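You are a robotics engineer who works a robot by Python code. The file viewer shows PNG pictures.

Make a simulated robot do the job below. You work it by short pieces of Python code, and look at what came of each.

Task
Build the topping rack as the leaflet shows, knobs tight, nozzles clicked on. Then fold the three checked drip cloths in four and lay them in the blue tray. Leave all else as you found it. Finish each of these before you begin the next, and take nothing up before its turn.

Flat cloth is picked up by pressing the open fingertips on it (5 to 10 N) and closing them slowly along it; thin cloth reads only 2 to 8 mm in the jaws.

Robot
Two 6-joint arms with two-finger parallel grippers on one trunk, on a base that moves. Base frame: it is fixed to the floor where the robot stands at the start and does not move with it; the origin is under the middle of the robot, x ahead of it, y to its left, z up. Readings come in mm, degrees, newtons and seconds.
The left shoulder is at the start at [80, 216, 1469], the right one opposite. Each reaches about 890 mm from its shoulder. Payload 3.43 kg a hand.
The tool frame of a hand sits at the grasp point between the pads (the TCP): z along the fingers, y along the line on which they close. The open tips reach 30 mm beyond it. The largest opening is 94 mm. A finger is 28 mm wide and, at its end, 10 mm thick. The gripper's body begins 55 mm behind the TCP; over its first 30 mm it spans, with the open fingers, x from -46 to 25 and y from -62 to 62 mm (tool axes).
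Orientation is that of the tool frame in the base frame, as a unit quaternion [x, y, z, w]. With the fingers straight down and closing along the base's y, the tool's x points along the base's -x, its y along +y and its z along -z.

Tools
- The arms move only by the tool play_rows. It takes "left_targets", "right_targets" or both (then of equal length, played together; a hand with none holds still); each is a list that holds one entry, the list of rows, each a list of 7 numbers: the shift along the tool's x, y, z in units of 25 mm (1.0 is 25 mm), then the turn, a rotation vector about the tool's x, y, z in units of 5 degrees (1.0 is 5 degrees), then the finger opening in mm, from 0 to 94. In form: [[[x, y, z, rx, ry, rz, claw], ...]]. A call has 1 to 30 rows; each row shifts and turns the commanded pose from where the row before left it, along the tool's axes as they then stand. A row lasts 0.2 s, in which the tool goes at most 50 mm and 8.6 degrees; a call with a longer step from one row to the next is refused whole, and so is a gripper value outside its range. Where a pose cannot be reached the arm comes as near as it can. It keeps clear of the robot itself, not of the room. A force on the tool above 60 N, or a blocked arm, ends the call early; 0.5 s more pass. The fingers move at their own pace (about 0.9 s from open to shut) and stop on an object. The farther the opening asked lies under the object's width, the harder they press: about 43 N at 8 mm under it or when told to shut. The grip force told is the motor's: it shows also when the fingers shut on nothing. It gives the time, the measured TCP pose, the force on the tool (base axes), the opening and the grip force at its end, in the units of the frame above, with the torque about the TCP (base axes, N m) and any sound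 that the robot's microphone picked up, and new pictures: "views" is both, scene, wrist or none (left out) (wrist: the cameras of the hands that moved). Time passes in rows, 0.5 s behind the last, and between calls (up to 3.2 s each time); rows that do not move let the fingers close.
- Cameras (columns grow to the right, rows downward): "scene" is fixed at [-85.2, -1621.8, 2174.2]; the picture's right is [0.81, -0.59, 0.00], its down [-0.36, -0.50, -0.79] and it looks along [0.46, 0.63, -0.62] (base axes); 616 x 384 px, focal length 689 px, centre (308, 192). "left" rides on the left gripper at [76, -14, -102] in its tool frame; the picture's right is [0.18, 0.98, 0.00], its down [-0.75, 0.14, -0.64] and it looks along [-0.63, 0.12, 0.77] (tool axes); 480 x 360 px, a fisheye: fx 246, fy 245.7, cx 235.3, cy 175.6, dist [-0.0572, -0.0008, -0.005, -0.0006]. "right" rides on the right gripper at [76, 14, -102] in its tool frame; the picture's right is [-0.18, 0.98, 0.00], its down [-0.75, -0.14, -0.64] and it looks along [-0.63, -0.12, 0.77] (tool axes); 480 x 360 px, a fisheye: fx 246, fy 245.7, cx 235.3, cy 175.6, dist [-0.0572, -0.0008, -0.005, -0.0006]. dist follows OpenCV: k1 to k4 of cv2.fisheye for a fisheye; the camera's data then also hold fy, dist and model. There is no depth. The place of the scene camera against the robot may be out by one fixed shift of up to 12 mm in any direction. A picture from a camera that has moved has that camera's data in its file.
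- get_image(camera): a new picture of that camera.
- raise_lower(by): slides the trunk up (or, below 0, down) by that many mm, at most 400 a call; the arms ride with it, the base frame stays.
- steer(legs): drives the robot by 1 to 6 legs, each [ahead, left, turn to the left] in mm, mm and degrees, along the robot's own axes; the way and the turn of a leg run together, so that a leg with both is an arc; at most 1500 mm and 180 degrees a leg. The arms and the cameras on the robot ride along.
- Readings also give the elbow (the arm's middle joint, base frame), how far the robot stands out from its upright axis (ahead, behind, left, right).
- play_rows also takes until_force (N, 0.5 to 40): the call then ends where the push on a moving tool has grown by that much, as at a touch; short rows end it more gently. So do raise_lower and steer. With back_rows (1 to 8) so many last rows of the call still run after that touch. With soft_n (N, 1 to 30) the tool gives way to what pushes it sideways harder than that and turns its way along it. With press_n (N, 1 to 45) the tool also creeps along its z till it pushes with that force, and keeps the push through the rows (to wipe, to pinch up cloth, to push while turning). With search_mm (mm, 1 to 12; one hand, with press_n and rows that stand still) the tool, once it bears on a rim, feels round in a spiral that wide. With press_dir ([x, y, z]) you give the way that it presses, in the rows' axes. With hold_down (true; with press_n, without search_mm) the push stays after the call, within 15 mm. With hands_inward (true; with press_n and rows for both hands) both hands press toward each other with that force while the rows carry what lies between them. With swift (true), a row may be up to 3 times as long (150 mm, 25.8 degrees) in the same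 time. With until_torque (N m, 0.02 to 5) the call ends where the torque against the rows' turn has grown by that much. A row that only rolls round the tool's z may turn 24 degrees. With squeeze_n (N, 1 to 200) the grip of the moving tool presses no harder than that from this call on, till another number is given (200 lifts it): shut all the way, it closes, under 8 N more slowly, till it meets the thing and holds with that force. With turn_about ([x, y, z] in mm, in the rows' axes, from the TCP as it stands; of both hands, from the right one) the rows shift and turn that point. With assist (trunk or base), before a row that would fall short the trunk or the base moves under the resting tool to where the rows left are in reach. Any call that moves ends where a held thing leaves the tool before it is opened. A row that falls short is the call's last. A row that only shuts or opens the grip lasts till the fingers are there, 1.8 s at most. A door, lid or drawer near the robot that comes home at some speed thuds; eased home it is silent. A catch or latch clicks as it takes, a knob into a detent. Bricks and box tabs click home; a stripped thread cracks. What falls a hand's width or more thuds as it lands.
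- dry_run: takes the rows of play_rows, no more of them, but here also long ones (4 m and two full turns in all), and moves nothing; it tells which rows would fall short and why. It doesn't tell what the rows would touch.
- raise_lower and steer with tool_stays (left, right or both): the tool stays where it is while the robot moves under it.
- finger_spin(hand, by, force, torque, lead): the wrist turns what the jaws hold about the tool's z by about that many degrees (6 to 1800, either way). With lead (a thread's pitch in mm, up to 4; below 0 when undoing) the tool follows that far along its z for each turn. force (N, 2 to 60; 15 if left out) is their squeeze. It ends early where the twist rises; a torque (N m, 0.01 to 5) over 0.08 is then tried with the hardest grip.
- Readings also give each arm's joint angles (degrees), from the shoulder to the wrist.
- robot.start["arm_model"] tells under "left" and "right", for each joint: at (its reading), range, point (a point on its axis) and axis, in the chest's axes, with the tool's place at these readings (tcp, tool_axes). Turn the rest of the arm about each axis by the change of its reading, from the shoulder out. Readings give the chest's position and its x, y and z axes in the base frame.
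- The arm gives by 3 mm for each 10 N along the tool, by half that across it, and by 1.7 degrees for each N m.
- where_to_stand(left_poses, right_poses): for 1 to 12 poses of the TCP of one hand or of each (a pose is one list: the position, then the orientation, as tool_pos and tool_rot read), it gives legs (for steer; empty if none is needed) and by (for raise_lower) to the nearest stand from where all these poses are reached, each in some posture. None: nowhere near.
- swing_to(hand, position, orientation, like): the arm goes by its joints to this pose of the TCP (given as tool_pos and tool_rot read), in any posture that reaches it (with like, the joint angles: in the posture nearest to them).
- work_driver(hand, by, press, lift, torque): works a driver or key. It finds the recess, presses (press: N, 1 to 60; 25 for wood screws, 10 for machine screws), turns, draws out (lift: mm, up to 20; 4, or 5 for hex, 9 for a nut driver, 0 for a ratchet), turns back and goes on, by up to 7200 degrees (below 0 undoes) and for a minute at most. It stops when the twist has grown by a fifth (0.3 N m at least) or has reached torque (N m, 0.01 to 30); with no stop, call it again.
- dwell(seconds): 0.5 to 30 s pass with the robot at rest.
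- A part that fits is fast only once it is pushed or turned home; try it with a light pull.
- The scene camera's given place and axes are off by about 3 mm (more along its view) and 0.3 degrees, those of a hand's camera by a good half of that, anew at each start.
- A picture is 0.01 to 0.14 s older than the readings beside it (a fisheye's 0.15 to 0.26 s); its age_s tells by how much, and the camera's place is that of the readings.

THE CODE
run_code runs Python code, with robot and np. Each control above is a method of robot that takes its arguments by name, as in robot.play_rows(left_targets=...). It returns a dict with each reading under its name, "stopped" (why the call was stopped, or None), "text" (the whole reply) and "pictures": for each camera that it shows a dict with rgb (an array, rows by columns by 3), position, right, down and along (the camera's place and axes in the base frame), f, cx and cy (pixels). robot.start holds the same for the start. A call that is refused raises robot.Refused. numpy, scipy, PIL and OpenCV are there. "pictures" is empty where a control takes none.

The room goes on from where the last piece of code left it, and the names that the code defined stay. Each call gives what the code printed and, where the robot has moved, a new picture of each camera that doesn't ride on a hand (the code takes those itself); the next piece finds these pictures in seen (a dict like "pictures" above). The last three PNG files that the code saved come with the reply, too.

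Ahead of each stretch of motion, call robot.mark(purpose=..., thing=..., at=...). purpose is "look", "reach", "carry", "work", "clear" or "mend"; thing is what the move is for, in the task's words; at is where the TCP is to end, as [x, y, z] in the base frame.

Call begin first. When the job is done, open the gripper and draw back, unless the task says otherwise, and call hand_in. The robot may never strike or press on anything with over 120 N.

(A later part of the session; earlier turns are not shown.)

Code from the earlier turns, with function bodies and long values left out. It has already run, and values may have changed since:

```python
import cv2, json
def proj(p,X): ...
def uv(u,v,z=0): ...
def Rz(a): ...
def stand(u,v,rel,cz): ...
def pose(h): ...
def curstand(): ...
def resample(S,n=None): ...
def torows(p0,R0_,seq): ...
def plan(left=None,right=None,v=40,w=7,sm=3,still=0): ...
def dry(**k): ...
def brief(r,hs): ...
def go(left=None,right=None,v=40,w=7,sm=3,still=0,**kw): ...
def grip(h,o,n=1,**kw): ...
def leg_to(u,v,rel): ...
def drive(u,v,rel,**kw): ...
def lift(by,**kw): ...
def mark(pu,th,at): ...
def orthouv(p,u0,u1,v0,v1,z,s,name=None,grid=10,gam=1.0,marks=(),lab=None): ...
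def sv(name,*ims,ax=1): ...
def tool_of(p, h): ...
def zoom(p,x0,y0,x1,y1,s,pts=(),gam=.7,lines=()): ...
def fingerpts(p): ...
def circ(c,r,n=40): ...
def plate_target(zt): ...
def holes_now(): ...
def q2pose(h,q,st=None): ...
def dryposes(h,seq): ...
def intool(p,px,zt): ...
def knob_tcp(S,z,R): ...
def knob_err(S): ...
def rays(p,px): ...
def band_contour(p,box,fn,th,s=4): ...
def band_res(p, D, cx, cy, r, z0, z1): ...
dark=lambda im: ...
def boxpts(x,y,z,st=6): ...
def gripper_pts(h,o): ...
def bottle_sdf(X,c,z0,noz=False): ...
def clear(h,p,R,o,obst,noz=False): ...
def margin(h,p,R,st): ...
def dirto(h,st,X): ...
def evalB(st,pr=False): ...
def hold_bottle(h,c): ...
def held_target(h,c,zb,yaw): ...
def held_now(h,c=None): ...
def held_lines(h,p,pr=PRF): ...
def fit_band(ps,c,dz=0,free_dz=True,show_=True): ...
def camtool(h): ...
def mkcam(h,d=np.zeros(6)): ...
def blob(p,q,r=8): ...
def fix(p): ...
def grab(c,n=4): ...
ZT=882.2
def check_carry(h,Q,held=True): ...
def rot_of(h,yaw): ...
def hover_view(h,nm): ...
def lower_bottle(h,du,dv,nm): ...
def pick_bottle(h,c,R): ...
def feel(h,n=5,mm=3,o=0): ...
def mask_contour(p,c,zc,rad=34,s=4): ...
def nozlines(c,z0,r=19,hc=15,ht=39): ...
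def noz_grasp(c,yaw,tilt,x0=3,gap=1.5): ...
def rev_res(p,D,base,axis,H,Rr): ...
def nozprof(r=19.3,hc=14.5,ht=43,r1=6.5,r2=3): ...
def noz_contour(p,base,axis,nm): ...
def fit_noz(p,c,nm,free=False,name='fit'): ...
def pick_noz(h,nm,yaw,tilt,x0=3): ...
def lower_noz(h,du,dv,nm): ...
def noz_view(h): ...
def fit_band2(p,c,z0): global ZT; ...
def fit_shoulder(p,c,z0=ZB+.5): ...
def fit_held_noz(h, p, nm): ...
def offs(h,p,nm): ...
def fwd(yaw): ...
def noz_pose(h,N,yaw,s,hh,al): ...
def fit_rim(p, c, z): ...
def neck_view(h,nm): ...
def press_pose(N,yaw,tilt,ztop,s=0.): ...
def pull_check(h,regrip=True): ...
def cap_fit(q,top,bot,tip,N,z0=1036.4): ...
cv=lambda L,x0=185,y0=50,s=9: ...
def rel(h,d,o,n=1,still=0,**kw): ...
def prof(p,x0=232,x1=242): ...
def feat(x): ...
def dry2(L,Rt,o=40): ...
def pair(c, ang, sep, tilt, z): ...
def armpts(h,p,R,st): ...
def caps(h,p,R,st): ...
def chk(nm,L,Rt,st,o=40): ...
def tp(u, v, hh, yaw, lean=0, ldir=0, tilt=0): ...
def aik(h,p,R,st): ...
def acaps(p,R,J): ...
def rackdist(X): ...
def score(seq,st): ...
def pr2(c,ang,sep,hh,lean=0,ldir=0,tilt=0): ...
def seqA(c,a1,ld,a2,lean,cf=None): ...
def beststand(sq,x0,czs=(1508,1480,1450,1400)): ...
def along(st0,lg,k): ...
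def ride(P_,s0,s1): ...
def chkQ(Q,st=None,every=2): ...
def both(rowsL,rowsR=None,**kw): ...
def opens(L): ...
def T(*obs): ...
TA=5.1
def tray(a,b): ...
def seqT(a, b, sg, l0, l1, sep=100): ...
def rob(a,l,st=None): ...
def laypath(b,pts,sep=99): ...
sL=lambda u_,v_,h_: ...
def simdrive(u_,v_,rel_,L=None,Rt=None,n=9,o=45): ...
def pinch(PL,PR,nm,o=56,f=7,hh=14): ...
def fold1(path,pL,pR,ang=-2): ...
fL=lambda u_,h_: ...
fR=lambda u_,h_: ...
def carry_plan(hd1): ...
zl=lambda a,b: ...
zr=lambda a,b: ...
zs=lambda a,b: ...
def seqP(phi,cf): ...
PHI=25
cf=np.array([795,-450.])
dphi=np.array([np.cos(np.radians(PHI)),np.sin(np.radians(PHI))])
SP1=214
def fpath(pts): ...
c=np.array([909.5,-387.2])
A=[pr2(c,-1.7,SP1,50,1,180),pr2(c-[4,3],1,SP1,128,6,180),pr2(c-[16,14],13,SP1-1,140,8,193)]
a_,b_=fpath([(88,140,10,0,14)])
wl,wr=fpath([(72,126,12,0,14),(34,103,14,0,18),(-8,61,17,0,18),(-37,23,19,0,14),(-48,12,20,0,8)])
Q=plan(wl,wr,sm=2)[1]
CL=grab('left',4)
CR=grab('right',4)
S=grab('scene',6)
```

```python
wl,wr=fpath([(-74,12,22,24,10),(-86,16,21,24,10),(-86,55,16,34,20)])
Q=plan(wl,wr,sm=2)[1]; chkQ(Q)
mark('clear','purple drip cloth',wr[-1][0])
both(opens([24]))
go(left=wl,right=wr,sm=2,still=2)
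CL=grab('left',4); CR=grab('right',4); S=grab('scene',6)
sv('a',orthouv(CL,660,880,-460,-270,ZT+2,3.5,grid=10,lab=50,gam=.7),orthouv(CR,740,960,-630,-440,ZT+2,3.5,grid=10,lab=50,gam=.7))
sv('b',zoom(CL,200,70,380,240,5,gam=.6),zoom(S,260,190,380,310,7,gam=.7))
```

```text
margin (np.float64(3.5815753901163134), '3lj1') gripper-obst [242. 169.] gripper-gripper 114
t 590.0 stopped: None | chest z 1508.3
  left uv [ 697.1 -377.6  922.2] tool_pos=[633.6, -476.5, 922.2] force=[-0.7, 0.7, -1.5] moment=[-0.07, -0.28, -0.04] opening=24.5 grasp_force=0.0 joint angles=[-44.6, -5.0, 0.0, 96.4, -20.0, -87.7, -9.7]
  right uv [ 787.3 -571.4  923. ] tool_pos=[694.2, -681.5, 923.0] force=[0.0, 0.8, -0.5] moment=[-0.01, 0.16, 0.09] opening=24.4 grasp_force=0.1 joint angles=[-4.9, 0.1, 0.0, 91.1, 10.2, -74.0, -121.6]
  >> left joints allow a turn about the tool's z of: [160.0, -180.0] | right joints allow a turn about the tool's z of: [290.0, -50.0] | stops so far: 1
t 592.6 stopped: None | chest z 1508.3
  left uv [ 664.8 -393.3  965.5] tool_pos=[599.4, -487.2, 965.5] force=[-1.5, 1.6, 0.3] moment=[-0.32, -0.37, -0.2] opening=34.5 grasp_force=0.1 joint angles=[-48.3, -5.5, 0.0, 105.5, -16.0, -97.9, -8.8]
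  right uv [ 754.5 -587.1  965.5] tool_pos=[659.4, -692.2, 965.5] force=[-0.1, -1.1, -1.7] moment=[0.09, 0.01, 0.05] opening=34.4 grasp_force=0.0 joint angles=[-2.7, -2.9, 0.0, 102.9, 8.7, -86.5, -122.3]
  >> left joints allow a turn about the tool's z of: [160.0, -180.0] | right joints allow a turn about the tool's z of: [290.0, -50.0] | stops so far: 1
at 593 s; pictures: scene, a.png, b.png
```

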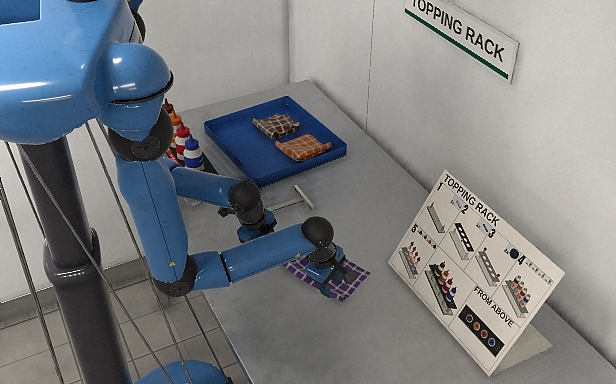

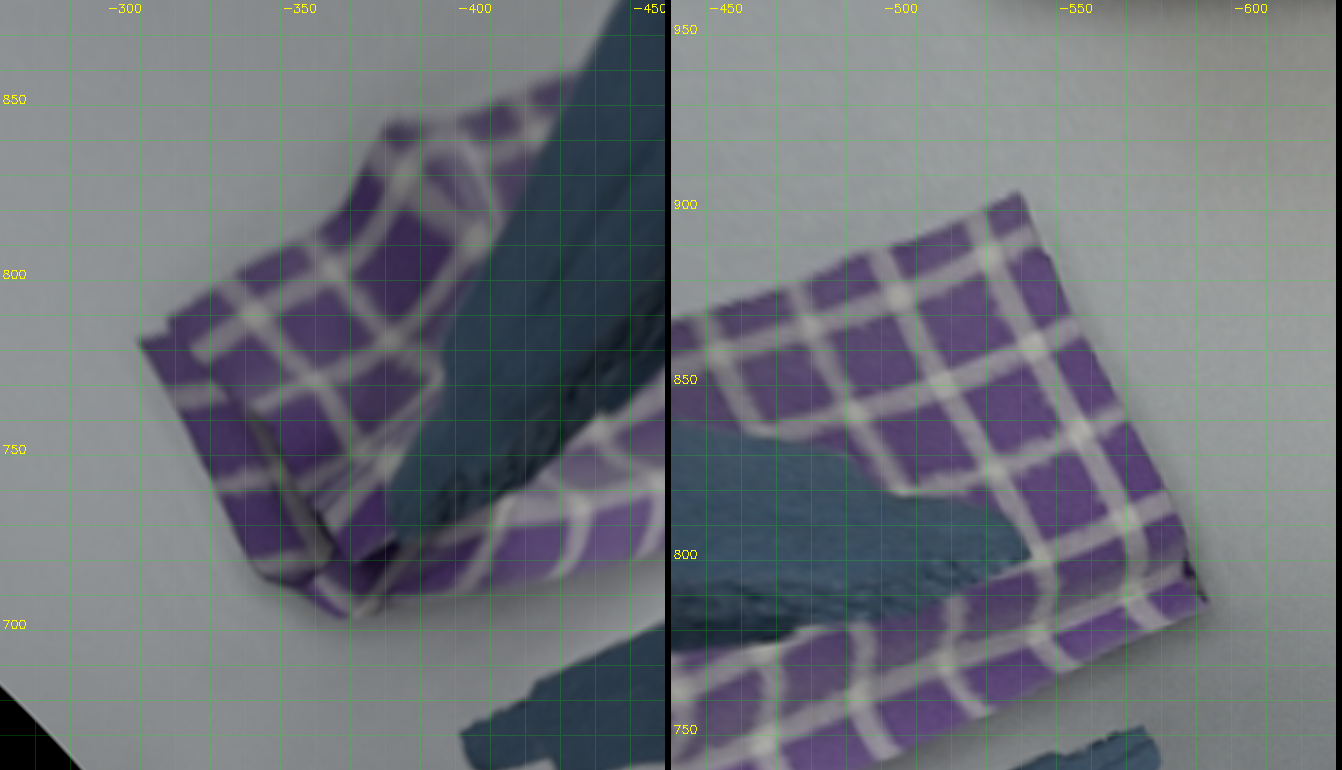

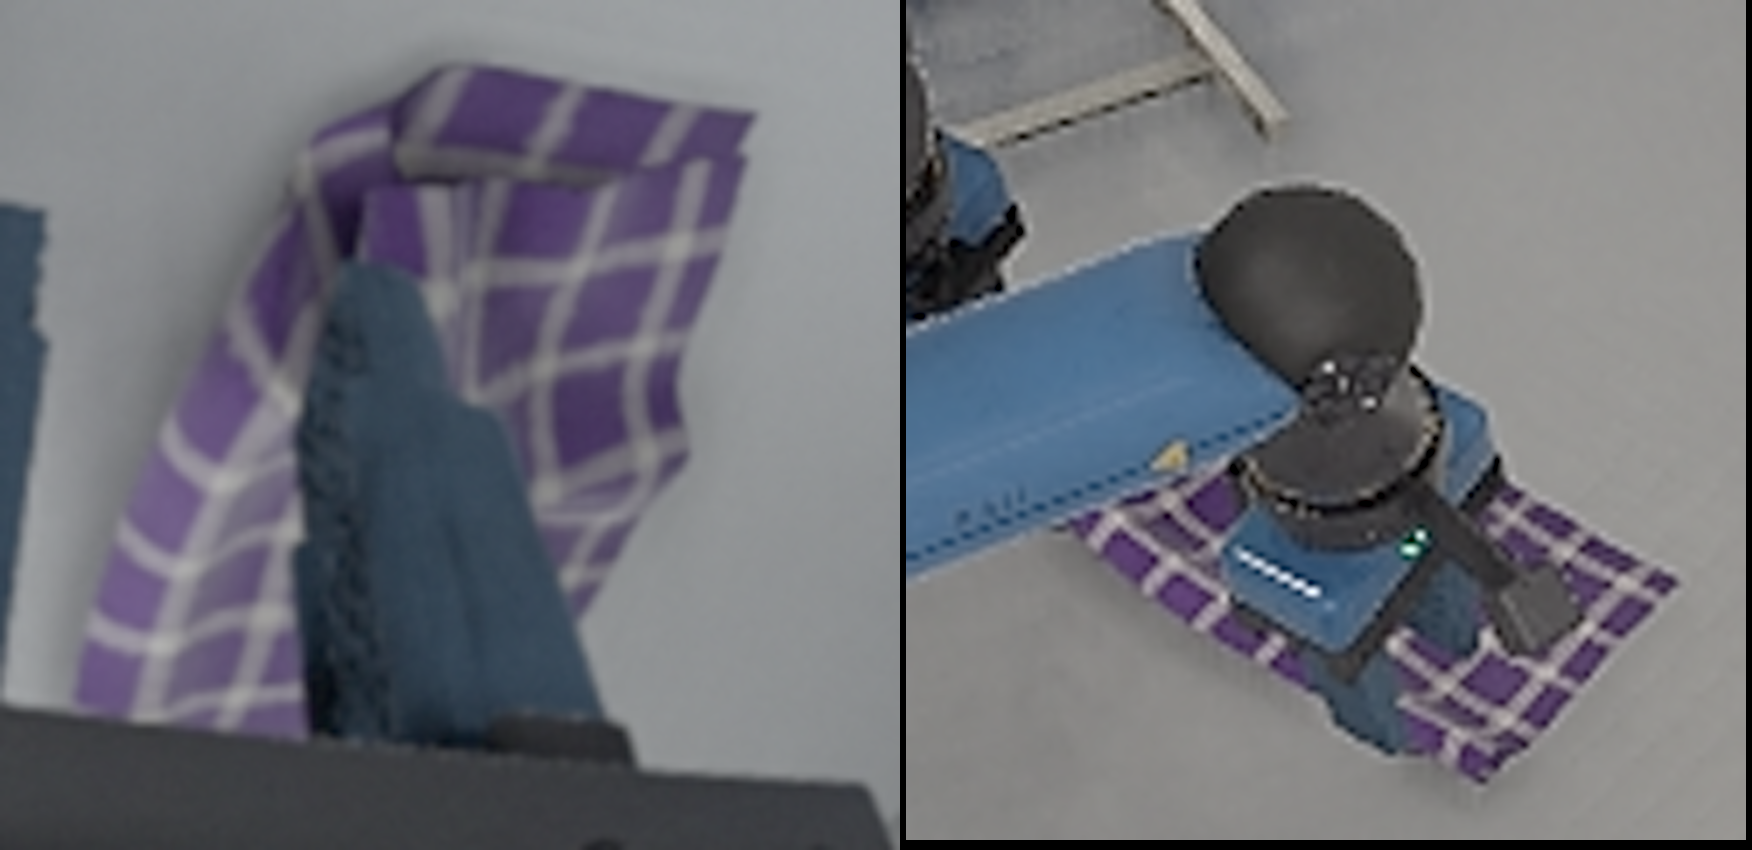

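```python
c2=cf+dphi*0; H2=pr2(c2,PHI-90,101,65,tilt=3); M2=pr2(cf-dphi*35,PHI-45,165,72,8,180+PHI,tilt=2)
wl=[(*M2[0],56),(*H2[0],56)]; wr=[(*M2[1],56),(*H2[1],56)]
Q=plan(wl,wr,sm=3)[1]; chkQ(Q)
mark('reach','purple drip cloth',H2[1][0])
go(left=wl,right=wr,sm=3,still=2)
CL=grab('left',6); CR=grab('right',6); S=grab('scene',6)
def orthoR(p,c,ang,a0,a1,b0,b1,z,s,gam=.7):
    A_=a1-(np.arange(int((a1-a0)*s))+.5)/s; B_=b1-(np.arange(int((b1-b0)*s))+.5)/s; BB,AA=np.meshgrid(B_,A_)
    X=uv(*c,z)+AA[...,None]*fwd(ang-8.5)+BB[...,None]*fwd(ang+81.5); m=proj(p,X).astype(np.float32)
    im=cv2.remap(p['flo'].astype(np.float32),m[...,0],m[...,1],cv2.INTER_CUBIC); im=(255*np.clip(im/255,0,1)**gam).astype(np.uint8); ov=im.copy()
    for x in np.arange(np.ceil(a0/10)*10,a1,10): r=int((a1-x)*s); cv2.line(ov,(0,r),(im.shape[1],r),(0,255,0),1)
    for y in np.arange(np.ceil(b0/10)*10,b1,10): c_=int((b1-y)*s); cv2.line(ov,(c_,0),(c_,im.shape[0]),(0,255,0),1)
    im=cv2.addWeighted(im,.85,ov,.15,0)
    for x in np.arange(np.ceil(a0/50)*50,a1,50): cv2.putText(im,str(int(x)),(2,int((a1-x)*s)-2),0,.45,(255,255,0),1)
    for y in np.arange(np.ceil(b0/50)*50,b1,50): cv2.putText(im,str(int(y)),(int((b1-y)*s)+2,12),0,.45,(255,255,0),1)
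    return im
sv('a',orthoR(CL,cf,PHI,-80,90,-160,160,ZT+2,3.2),orthoR(CR,cf,PHI,-80,90,-160,160,ZT+2,3.2),ax=0)
sv('b',zoom(CL,60,40,420,240,3,gam=.7),zoom(CR,60,40,420,240,3,gam=.7),ax=0)
sv('c',zoom(S,260,190,380,310,8,gam=.7))
```

```text
margin (np.float64(7.538524878315002), '0lj1') gripper-obst [140. 199.] gripper-gripper 13
t 596.8 stopped: None | chest z 1508.3
  left uv [ 842.7 -428.   977.4] tool_pos=[770.2, -547.9, 977.4] force=[-0.8, 2.4, 0.1] moment=[-0.43, -0.39, -0.16] opening=55.6 grasp_force=0.0 joint angles=[-24.4, 22.7, 0.0, 72.8, 2.6, -97.2, -119.8]
  right uv [ 747.2 -472.7  977.4] tool_pos=[669.1, -577.9, 977.4] force=[-0.3, -0.6, 1.0] moment=[-0.09, 0.01, -0.01] opening=55.9 grasp_force=0.0 joint angles=[-23.9, 3.8, 0.0, 98.8, 0.8, -99.7, -11.4]
  >> left joints allow a turn about the tool's z of: [50.0, -290.0] | right joints allow a turn about the tool's z of: [180.0, -160.0] | stops so far: 1
at 597 s; pictures: scene, a.png, b.png, c.png
```

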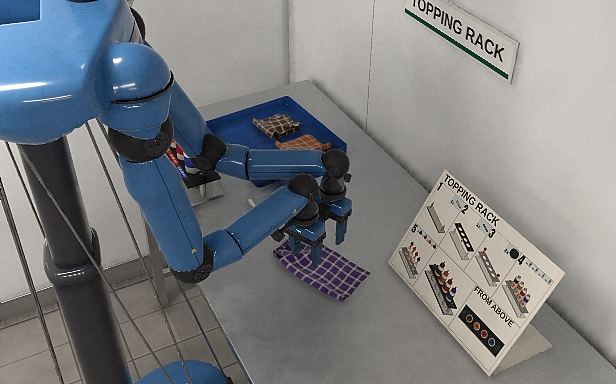

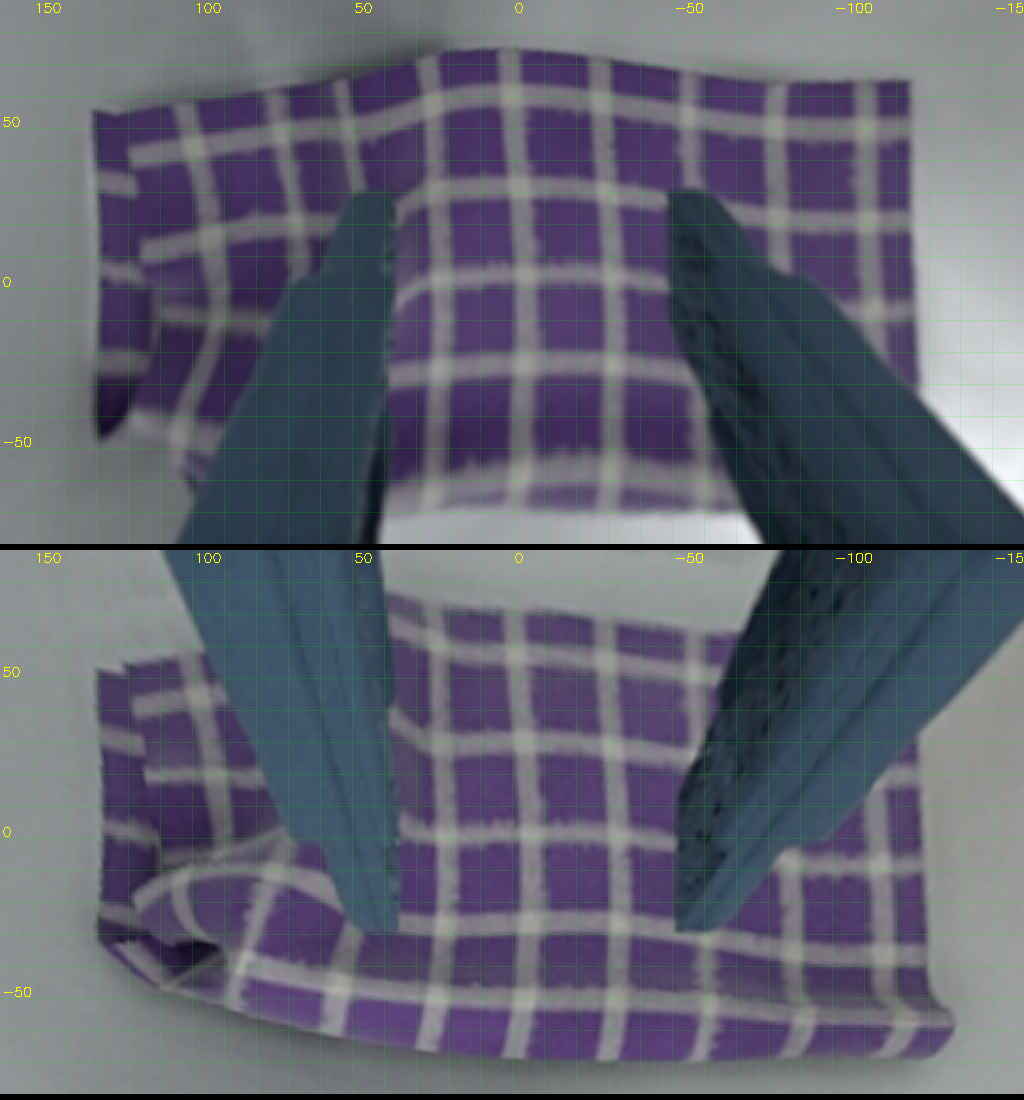

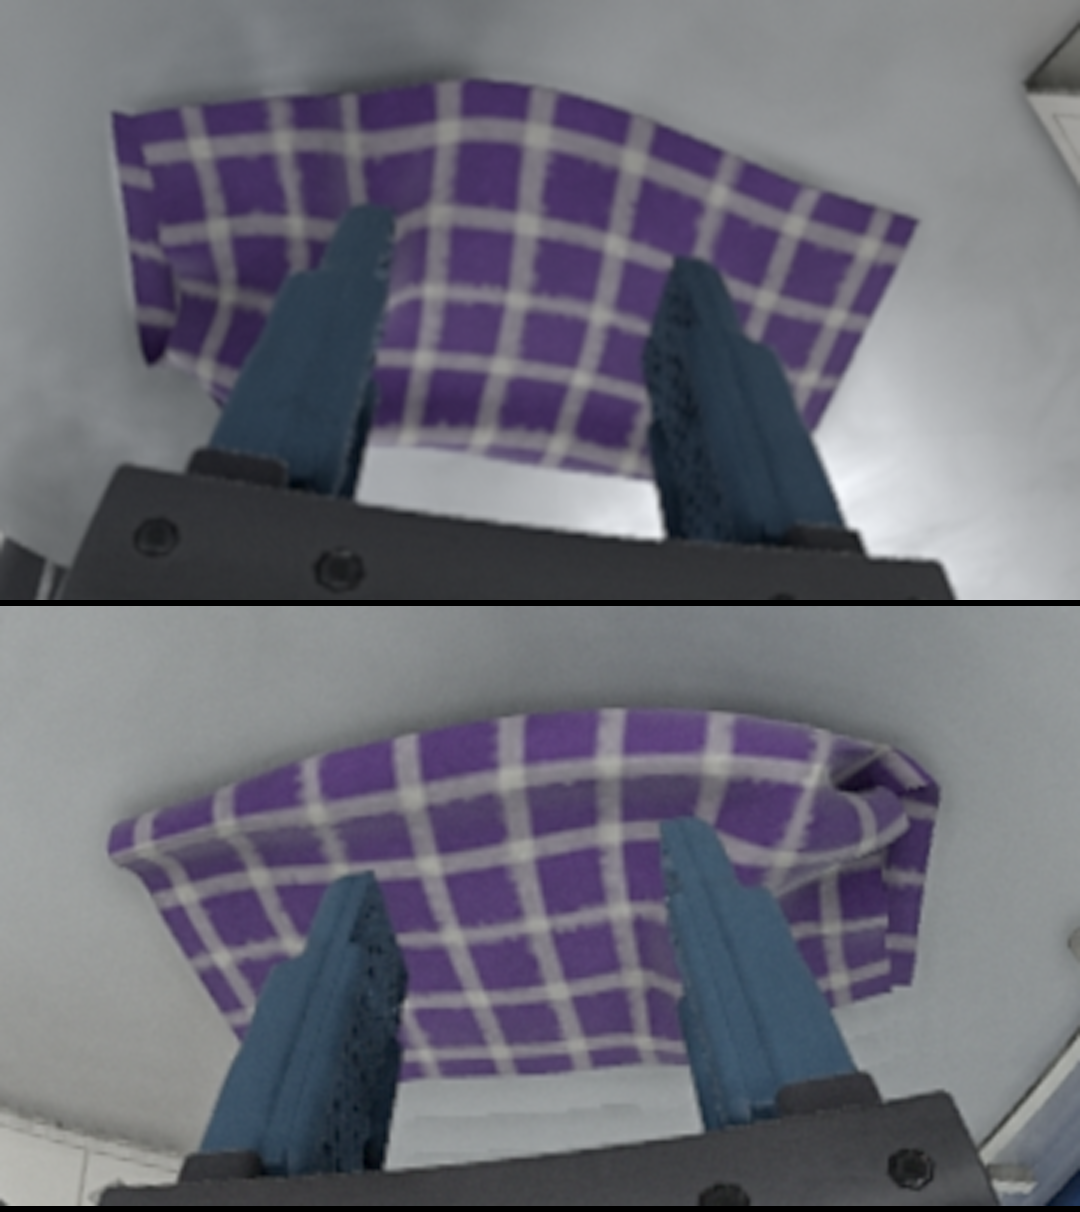

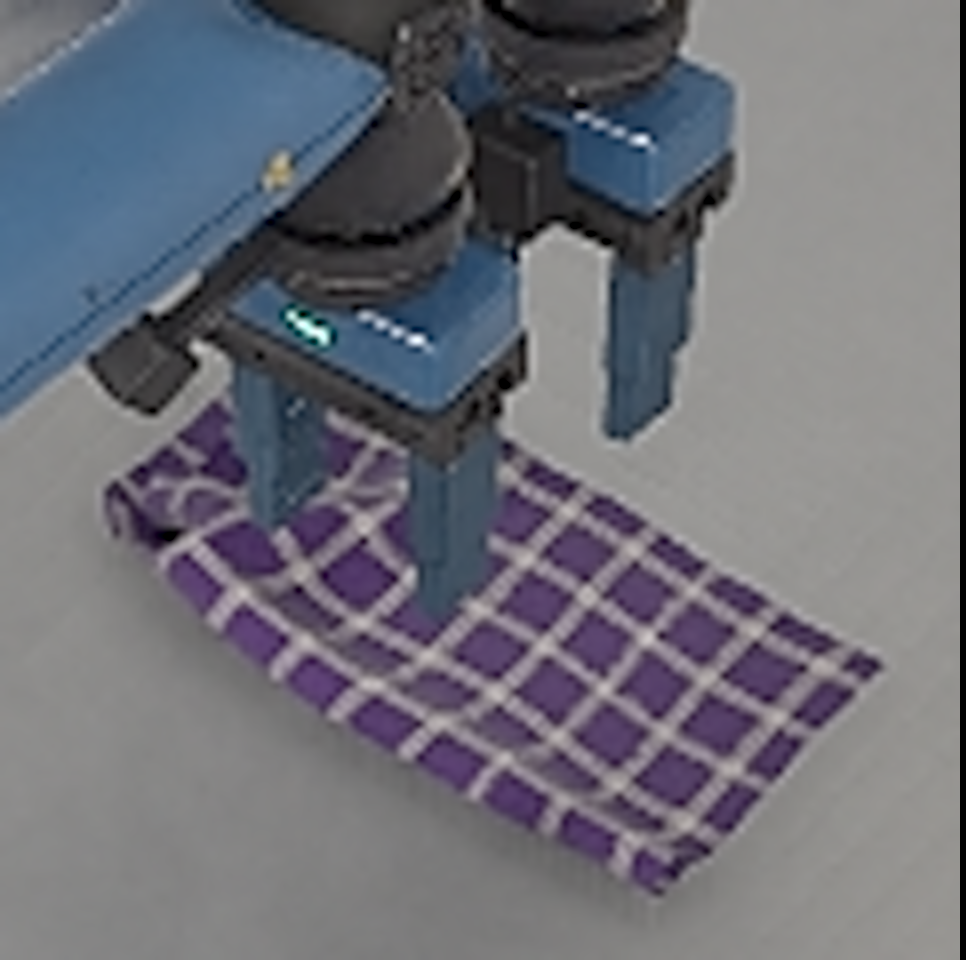

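```python
nphi=np.array([-dphi[1],dphi[0]]); Pq=lambda a,b:cf+dphi*a+nphi*b
PL=tp(*Pq(48.5,3.5),8,PHI-180-1,tilt=3); PR=tp(*Pq(-52,1),8,PHI-1,tilt=3)
pinch(PL,PR,'purple drip cloth',56,8,12)
CL=grab('left',6); CR=grab('right',6); S=grab('scene',6)
sv('a',orthoR(CL,cf,PHI,-20,90,-160,160,ZT+2,3.2),orthoR(CR,cf,PHI,-90,20,-160,160,ZT+2,3.2),ax=0)
sv('b',zoom(CL,60,40,420,240,3,gam=.7),zoom(CR,60,40,420,240,3,gam=.7),ax=0)
```

```text
t 598.4 stopped: None | chest z 1508.3
  left uv [ 838.6 -425.5  920.3] tool_pos=[766.5, -544.8, 920.3] force=[0.4, 1.0, 2.1] moment=[-0.09, -0.22, 0.06] opening=55.6 grasp_force=0.0 joint angles=[-24.4, 23.1, 0.0, 62.0, 2.6, -86.7, -121.1]
  right uv [ 745.8 -472.5  920.5] tool_pos=[667.8, -577.6, 920.5] force=[-0.1, -0.6, 0.0] moment=[0.18, -0.02, 0.18] opening=55.9 grasp_force=0.1 joint angles=[-24.1, 3.5, 0.0, 89.0, 0.5, -89.5, -10.4]
  >> left joints allow a turn about the tool's z of: [50.0, -170.0] | right joints allow a turn about the tool's z of: [150.0, -160.0] | stops so far: 1
t 606.5 stopped: stopped in row 6 (right hand): the held thing left the tool; the commanded pose is now the measured one | chest z 1508.1
  left uv [ 838.7 -426.6  912.7] tool_pos=[766.4, -545.9, 912.7] force=[-1.4, 3.4, 1.9] moment=[-0.42, -0.35, -0.03] opening=15.9 grasp_force=0.8 joint angles=[-24.5, 23.4, 0.0, 60.0, 2.4, -85.0, -121.5]
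  right uv [ 747.7 -472.1  912.5] tool_pos=[669.7, -577.4, 912.5] force=[-1.0, -0.2, 2.4] moment=[0.09, 0.1, 0.09] opening=14.2 grasp_force=1.0 joint angles=[-24.1, 3.8, 0.0, 87.2, 0.5, -87.8, -10.4]
  >> left joints allow a turn about the tool's z of: [50.0, -150.0] | right joints allow a turn about the tool's z of: [150.0, -160.0] | stops so far: 1 | stopped in row 6 (right hand): the held thing left the tool; the commanded pose is now the measured one
at 607 s; pictures: scene, a.png, b.png
```

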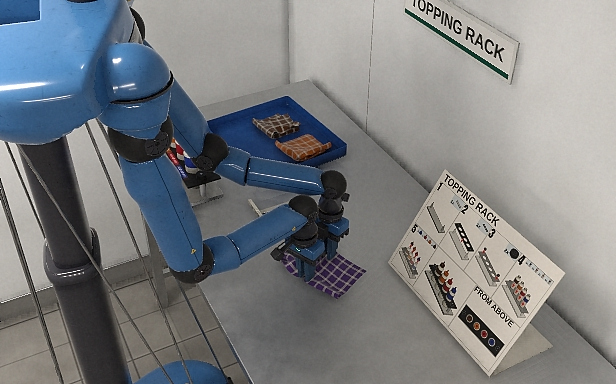

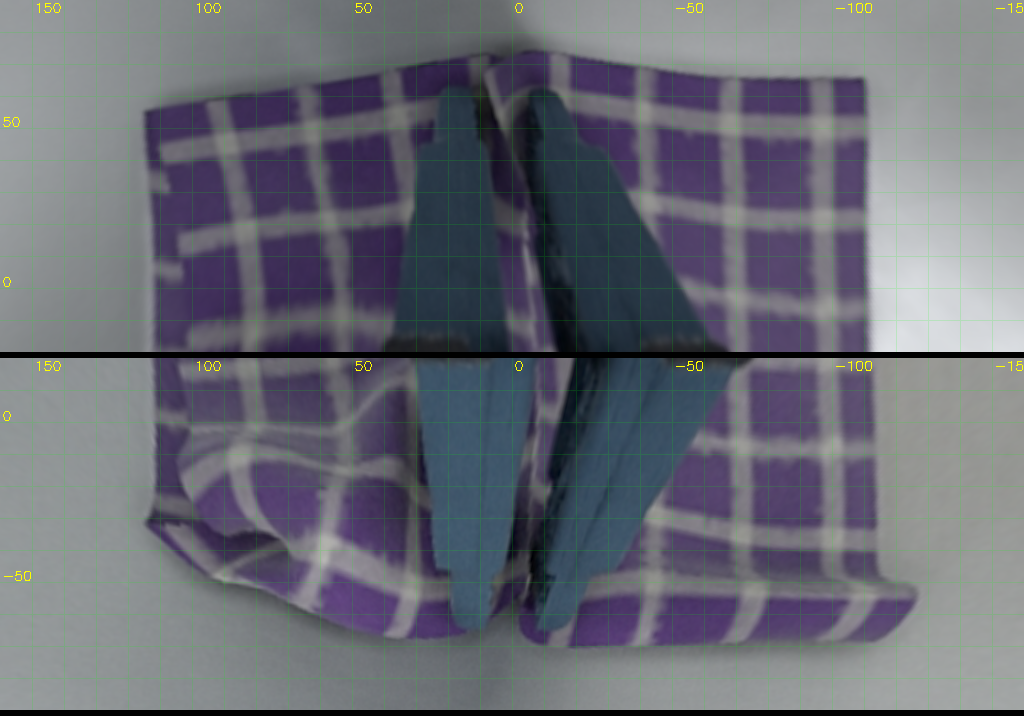

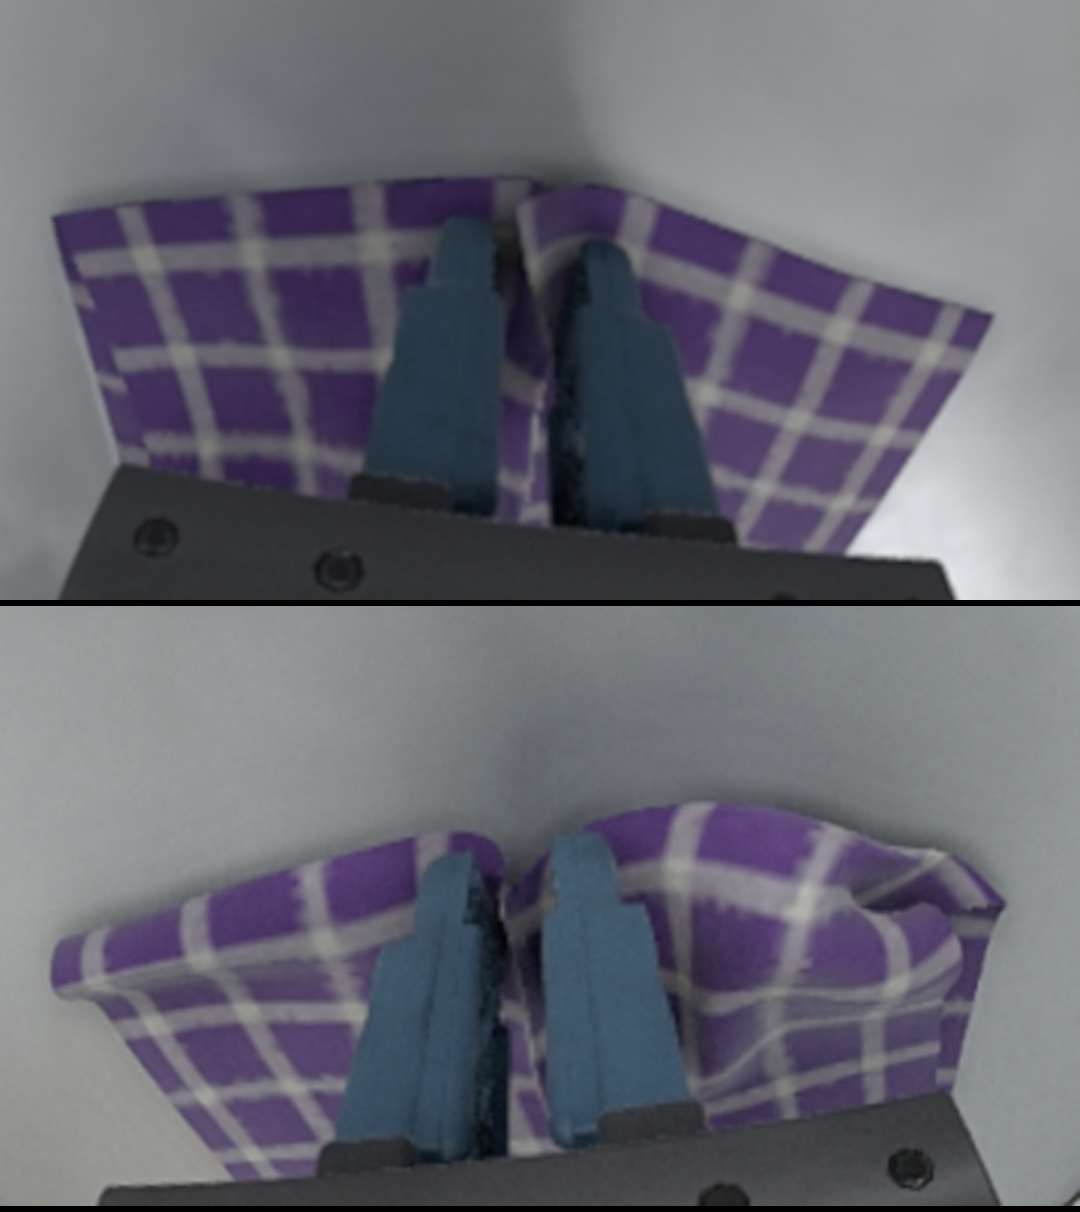

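```python
mark('work','purple drip cloth',pose('right')[0])
both(opens([0,0]),press_n=7)
CL=grab('left',6); CR=grab('right',6)
sv('a',orthoR(CL,cf,PHI,-20,90,-160,160,ZT+2,3.2),orthoR(CR,cf,PHI,-90,20,-160,160,ZT+2,3.2),ax=0)
```

```text
t 611.9 stopped: None | chest z 1508.3
  left uv [ 838.7 -426.8  913.6] tool_pos=[766.4, -546.1, 913.6] force=[-0.7, 2.4, 7.1] moment=[-0.15, -0.16, -0.13] opening=7.9 grasp_force=22.6 joint angles=[-24.5, 23.7, 0.0, 59.6, 2.5, -84.9, -121.5]
  right uv [ 747.4 -471.4  912.1] tool_pos=[669.5, -576.7, 912.1] force=[-1.1, 0.0, 7.2] moment=[0.07, -0.09, 0.09] opening=2.0 grasp_force=40.3 joint angles=[-24.0, 3.9, 0.0, 86.9, 0.8, -87.5, -10.5]
  >> left joints allow a turn about the tool's z of: [50.0, -150.0] | right joints allow a turn about the tool's z of: [150.0, -160.0] | stops so far: 1
at 612 s; pictures: scene, a.png
```

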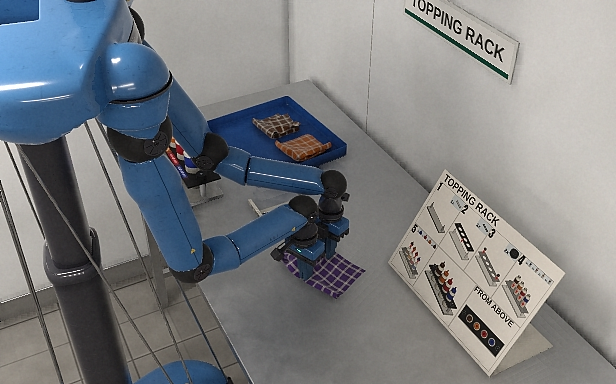

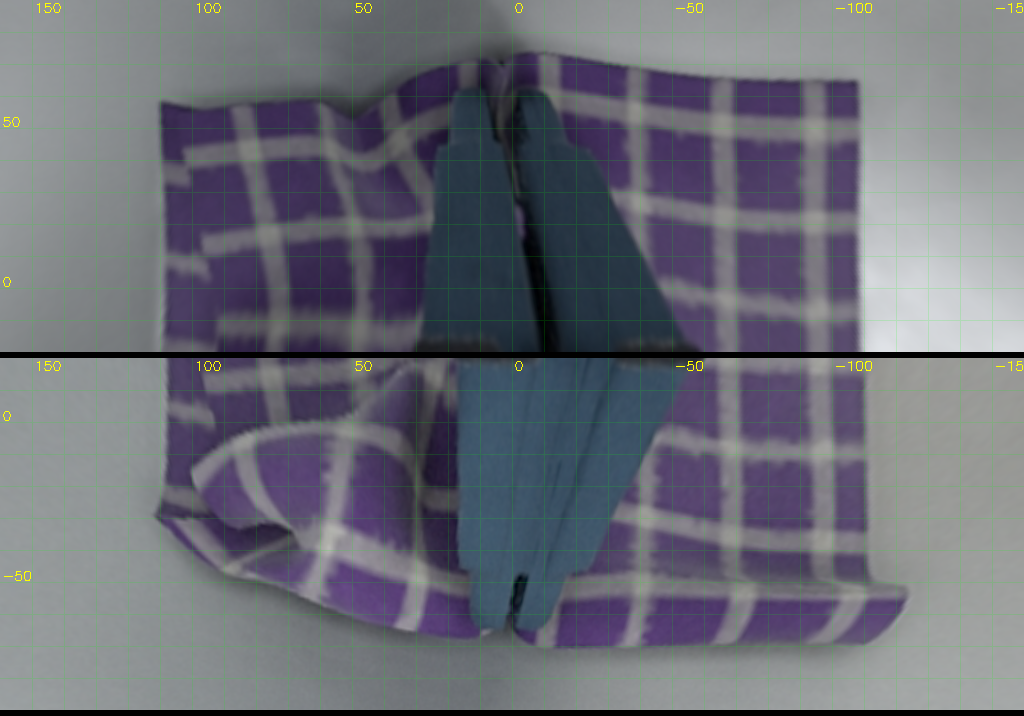

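```python
c2=Pq(-1.5,2); SEP=99
A1=pr2(c2,PHI-91,SEP,45,tilt=3); A2=pr2(c2+dphi*14-nphi*5,PHI-84,SEP,130,7,100+PHI,tilt=3)
wl=[(*A1[0],0,14),(*A2[0],0,20)]; wr=[(*A1[1],0,14),(*A2[1],0,20)]
Q=plan(wl,wr,sm=2)[1]; chkQ(Q)
mark('work','purple drip cloth',A2[1][0])
go(left=wl,right=wr,sm=2,still=2)
CL=grab('left',4); CR=grab('right',4); S=grab('scene',6)
sv('b',zoom(CL,120,0,360,240,3,gam=.7),zoom(CR,120,0,360,240,3,gam=.7))
sv('c',zoom(S,260,180,380,300,8,gam=.7))
```

```text
margin (np.float64(5.849754773902944), '8rj6') gripper-obst [132. 188.] gripper-gripper 11
t 614.2 stopped: None | chest z 1508.3
  left uv [ 848.9 -417.2 1039.2] tool_pos=[777.9, -538.1, 1039.2] force=[-0.6, -1.2, -1.2] moment=[0.09, -0.29, -0.22] opening=4.8 grasp_force=8.8 joint angles=[-21.7, 19.5, 0.0, 88.6, 5.5, -103.2, -115.5]
  right uv [ 761.7 -470.3 1039.9] tool_pos=[683.8, -577.7, 1039.9] force=[0.9, 0.3, -1.5] moment=[-0.04, 0.04, -0.14] opening=2.0 grasp_force=40.2 joint angles=[-27.2, 6.7, 0.0, 106.4, -6.4, -107.9, -16.8]
  >> left joints allow a turn about the tool's z of: [50.0, -150.0] | right joints allow a turn about the tool's z of: [150.0, -150.0] | stops so far: 1
at 616 s; pictures: scene, b.png, c.png
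```

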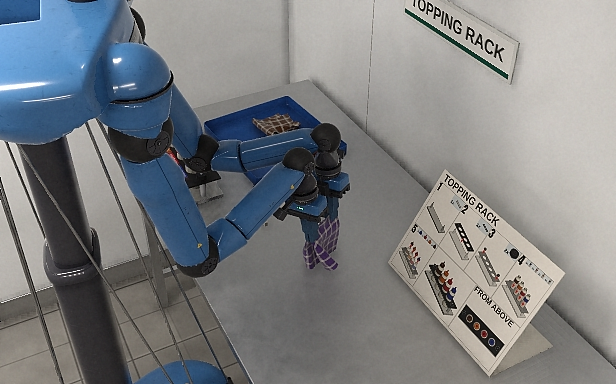

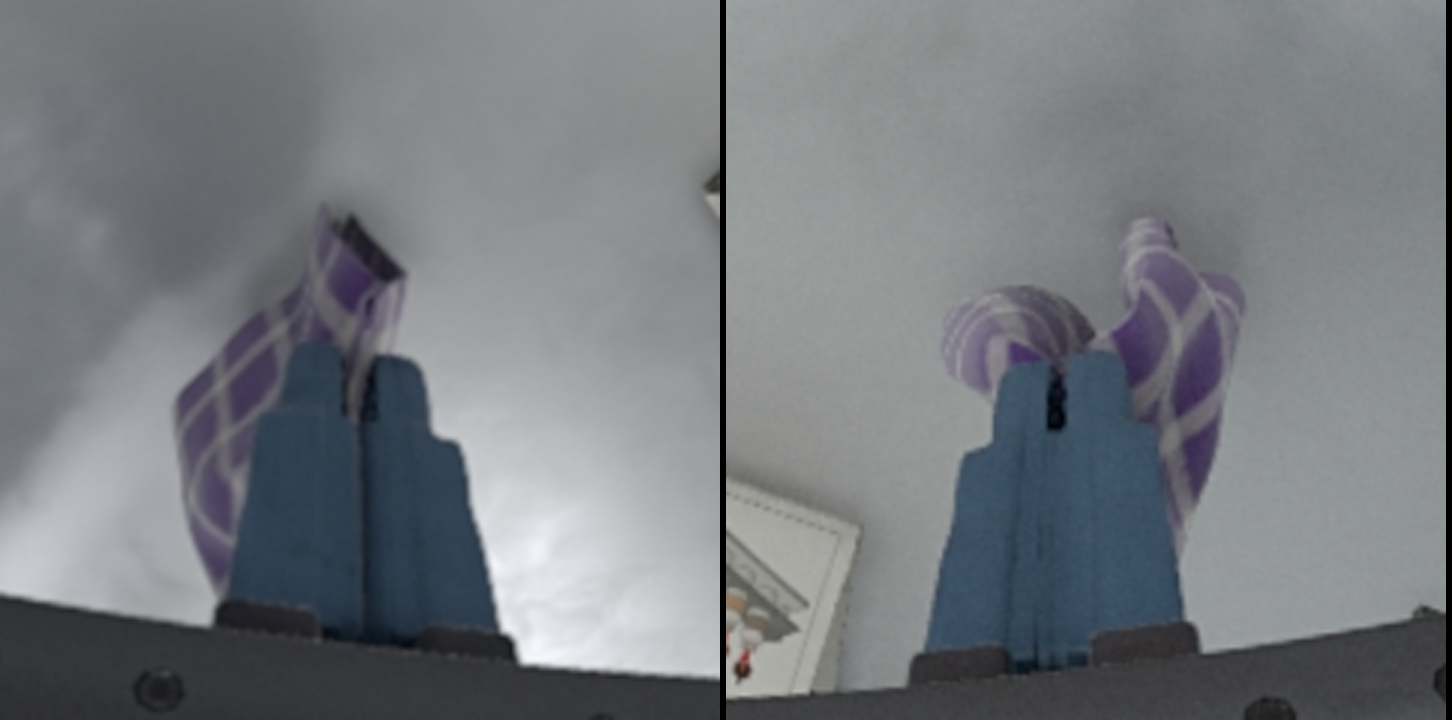

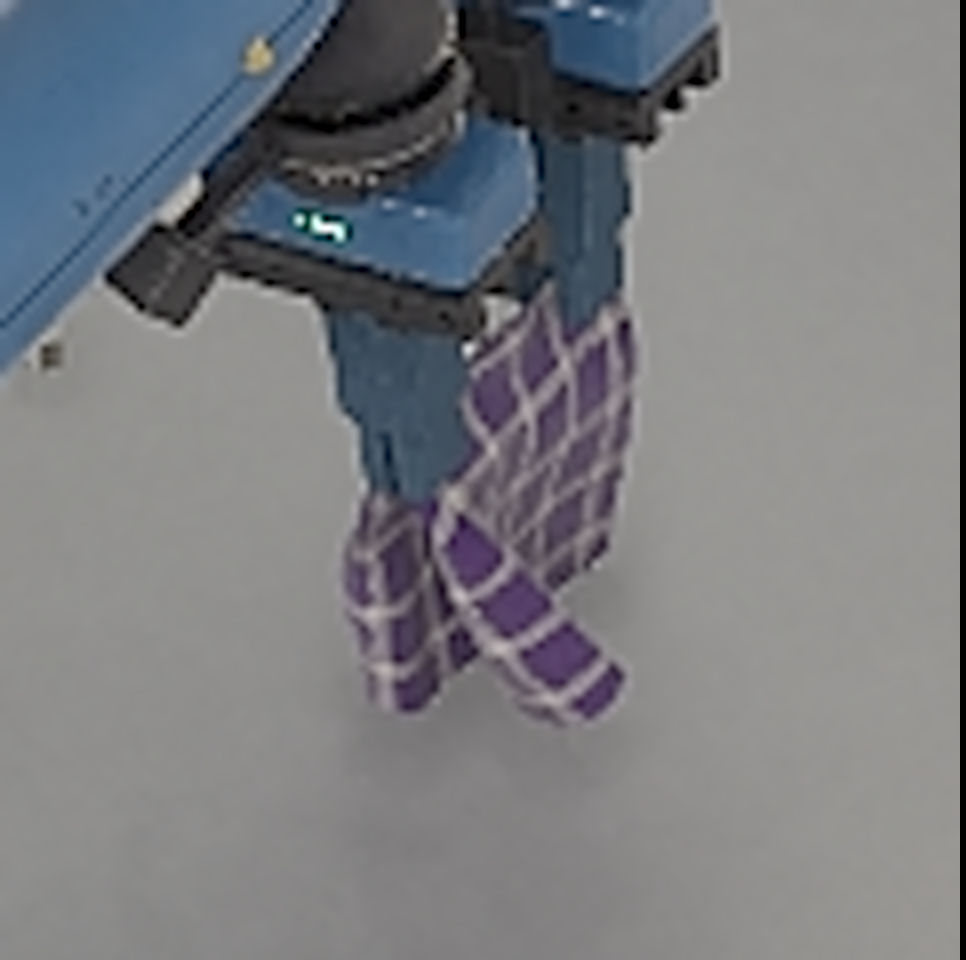

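```python
ptsN=[(6,136,18,0,22),(5,117,18,0,10),(-16,112,17,0,13),(-44,104,15,0,16),(-72,88,13,0,16),(-98,59,10,0,16),(-116,27,8,0,14),(-125,14,8,0,8)]
for b_c in (-85,-60,0):
    a_,b_=laypath(b_c,ptsN,SEP); sq=[(x[:2],y[:2]) for x,y in zip(a_,b_)]
    for x0 in ((269,83,15),(250,-120,15),(300,-250,30)):
        print(b_c,x0,end=''); beststand(sq,x0,czs=(1508,))
```

```text
-85 (269, 83, 15)  cz 1508 base 287 108 hd 11.9 margin 6.0 1lj4lo
-85 (250, -120, 15)  cz 1508 base 246 26 hd 8.7 margin 6.2 7lobst
-85 (300, -250, 30)  cz 1508 base 319 -243 hd 29.3 margin 5.7 7lobst
-60 (269, 83, 15)  cz 1508 base 279 96 hd 14.7 margin 5.1 7lobst
-60 (250, -120, 15)  cz 1508 base 250 -36 hd 14.4 margin 5.7 7lobst
-60 (300, -250, 30)  cz 1508 base 335 -296 hd 28.6 margin 5.8 7lobst
0 (269, 83, 15)  cz 1508 base 281 -2 hd 25.3 margin 3.8 1lj4lo
0 (250, -120, 15)  cz 1508 base 257 -112 hd 18.9 margin 3.7 7lobst
0 (300, -250, 30)  cz 1508 base 307 -191 hd 26.5 margin 5.5 7lobst
at 616 s; pictures: none, as the robot has not moved
```

```python
st0=curstand(); hd0=st0[2]+8.5; ca=hd0+TA-29
C2=pr2(rob(570,-20),ca,SEP,185,20,ca+180,tilt=3); C1=pr2(rob(530,-22),(ca+PHI-84)/2,SEP,162,14,180+(ca+PHI-84)/2,tilt=3)
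wl=[(*C1[0],0,22),(*C2[0],0,22)]; wr=[(*C1[1],0,22),(*C2[1],0,22)]
Q=dry(left=wl,right=wr,w=5,sm=3); chkQ(Q)
simdrive(319,-243,29,C2[0],C2[1])
a_,b_=laypath(-82,ptsN,SEP)
for i in (0,1,4,7): chk(str(i),a_[i][:2],b_[i][:2],stand(319,-243,29,1508),22)
```

```text
rows 8
every row is in reach
margin (np.float64(6.028697564585585), '1rj6') gripper-obst [173. 193.] gripper-gripper 10
[  4.8 100.7  39.2]
[ 330. -340.] [([907.0, -412.0, 1095.0], 157), ([850.0, -497.0, 1095.0], 180)]
[ 332. -327.] [([913.0, -350.0, 1095.0], 178), ([864.0, -439.0, 1095.0], 183)]
[ 333. -315.] [([915.0, -288.0, 1095.0], 152), ([873.0, -381.0, 1095.0], 207)]
[ 333. -302.] [([910.0, -226.0, 1095.0], 131), ([876.0, -322.0, 1095.0], 244)]
[ 332. -290.] [([901.0, -164.0, 1095.0], 113), ([875.0, -263.0, 1095.0], 244)]
[ 330. -277.] [([886.0, -104.0, 1095.0], 92), ([869.0, -204.0, 1095.0], 211)]
[ 327. -265.] [([866.0, -45.0, 1095.0], 76), ([858.0, -146.0, 1095.0], 183)]
[ 323. -253.] [([841.0, 13.0, 1095.0], 73), ([842.0, -90.0, 1095.0], 156)]
[ 318. -241.] [([812.0, 67.0, 1095.0], 85), ([821.0, -34.0, 1095.0], 120)]
0          | l j=[-18, 46, 44, 5, -72, -98] e=0 obst=122 | r j=[-14, 32, 69, -9, -85, -53] e=0 obst=195 | arms 30 grip 11
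1          | l j=[-18, 47, 39, 5, -68, -98] e=0 obst=118 | r j=[-15, 32, 66, -9, -82, -52] e=0 obst=191 | arms 30 grip 11
4          | l j=[-17, 33, 60, 5, -80, -98] e=0 obst=65 | r j=[-19, 23, 75, -7, -87, -48] e=0 obst=129 | arms 30 grip 11
7          | l j=[-17, 28, 56, 4, -76, -98] e=0 obst=32 | r j=[-21, 20, 68, -4, -80, -45] e=0 obst=61 | arms 30 grip 11
at 616 s; pictures: scene
```

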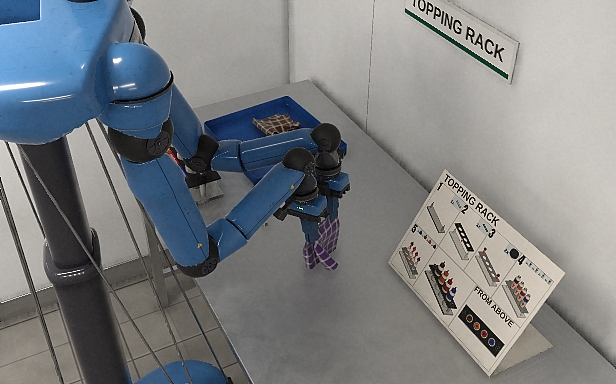

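```python
mark('carry','purple drip cloth',b_[-1][0])
go(left=wl,right=wr,w=5,sm=3)
drive(319,-243,29)
CL=grab('left',4); CR=grab('right',4); S=grab('scene',6)
sv('b',zoom(CL,0,0,480,360,2,gam=.7),zoom(CR,0,0,480,360,2,gam=.7))
sv('c',zoom(S,170,30,360,200,6,gam=.8))
sv('a',orthouv(CL,740,1160,-100,380,920,1.8,grid=20,lab=100,gam=.6),orthouv(CR,740,1160,-100,380,920,1.8,grid=20,lab=100,gam=.6))
```

```text
t 617.8 stopped: None | chest z 1508.3
  left uv [ 906.5 -412.7 1094.9] tool_pos=[835.5, -542.2, 1094.9] force=[-0.3, 1.6, 1.3] moment=[-0.2, -0.26, -0.32] opening=4.7 grasp_force=8.7 joint angles=[-18.3, 20.4, 0.0, 95.6, 4.7, -95.8, -94.6]
  right uv [ 850.5 -497.1 1094.2] tool_pos=[767.7, -617.4, 1094.2] force=[0.1, -0.3, -0.8] moment=[-0.17, 0.11, -0.04] opening=2.1 grasp_force=40.8 joint angles=[-23.8, 15.3, 0.0, 103.0, -12.8, -101.8, -47.2]
  >> left joints allow a turn about the tool's z of: [70.0, -150.0] | right joints allow a turn about the tool's z of: [150.0, -120.0] | stops so far: 1
t 620.7 stopped: None | chest z 1508.3
  left uv [ 811.5   67.5 1095.1] tool_pos=[812.6, -53.2, 1095.1] force=[-1.3, -0.6, 0.2] moment=[0.02, -0.37, -0.12] opening=4.6 grasp_force=8.7 joint angles=[-18.3, 20.4, 0.0, 95.6, 4.8, -95.8, -94.7]
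  right uv [ 821.6  -33.1 1094. ] tool_pos=[807.7, -154.2, 1094.0] force=[0.0, 2.1, 0.2] moment=[-0.05, -0.04, 0.07] opening=2.1 grasp_force=40.2 joint angles=[-23.9, 15.4, 0.0, 102.9, -12.9, -102.0, -47.1]
  >> stops so far: 1
base uv [ 322.5 -243.8] rel 29.1
at 622 s; pictures: scene, b.png, c.png, a.png
```

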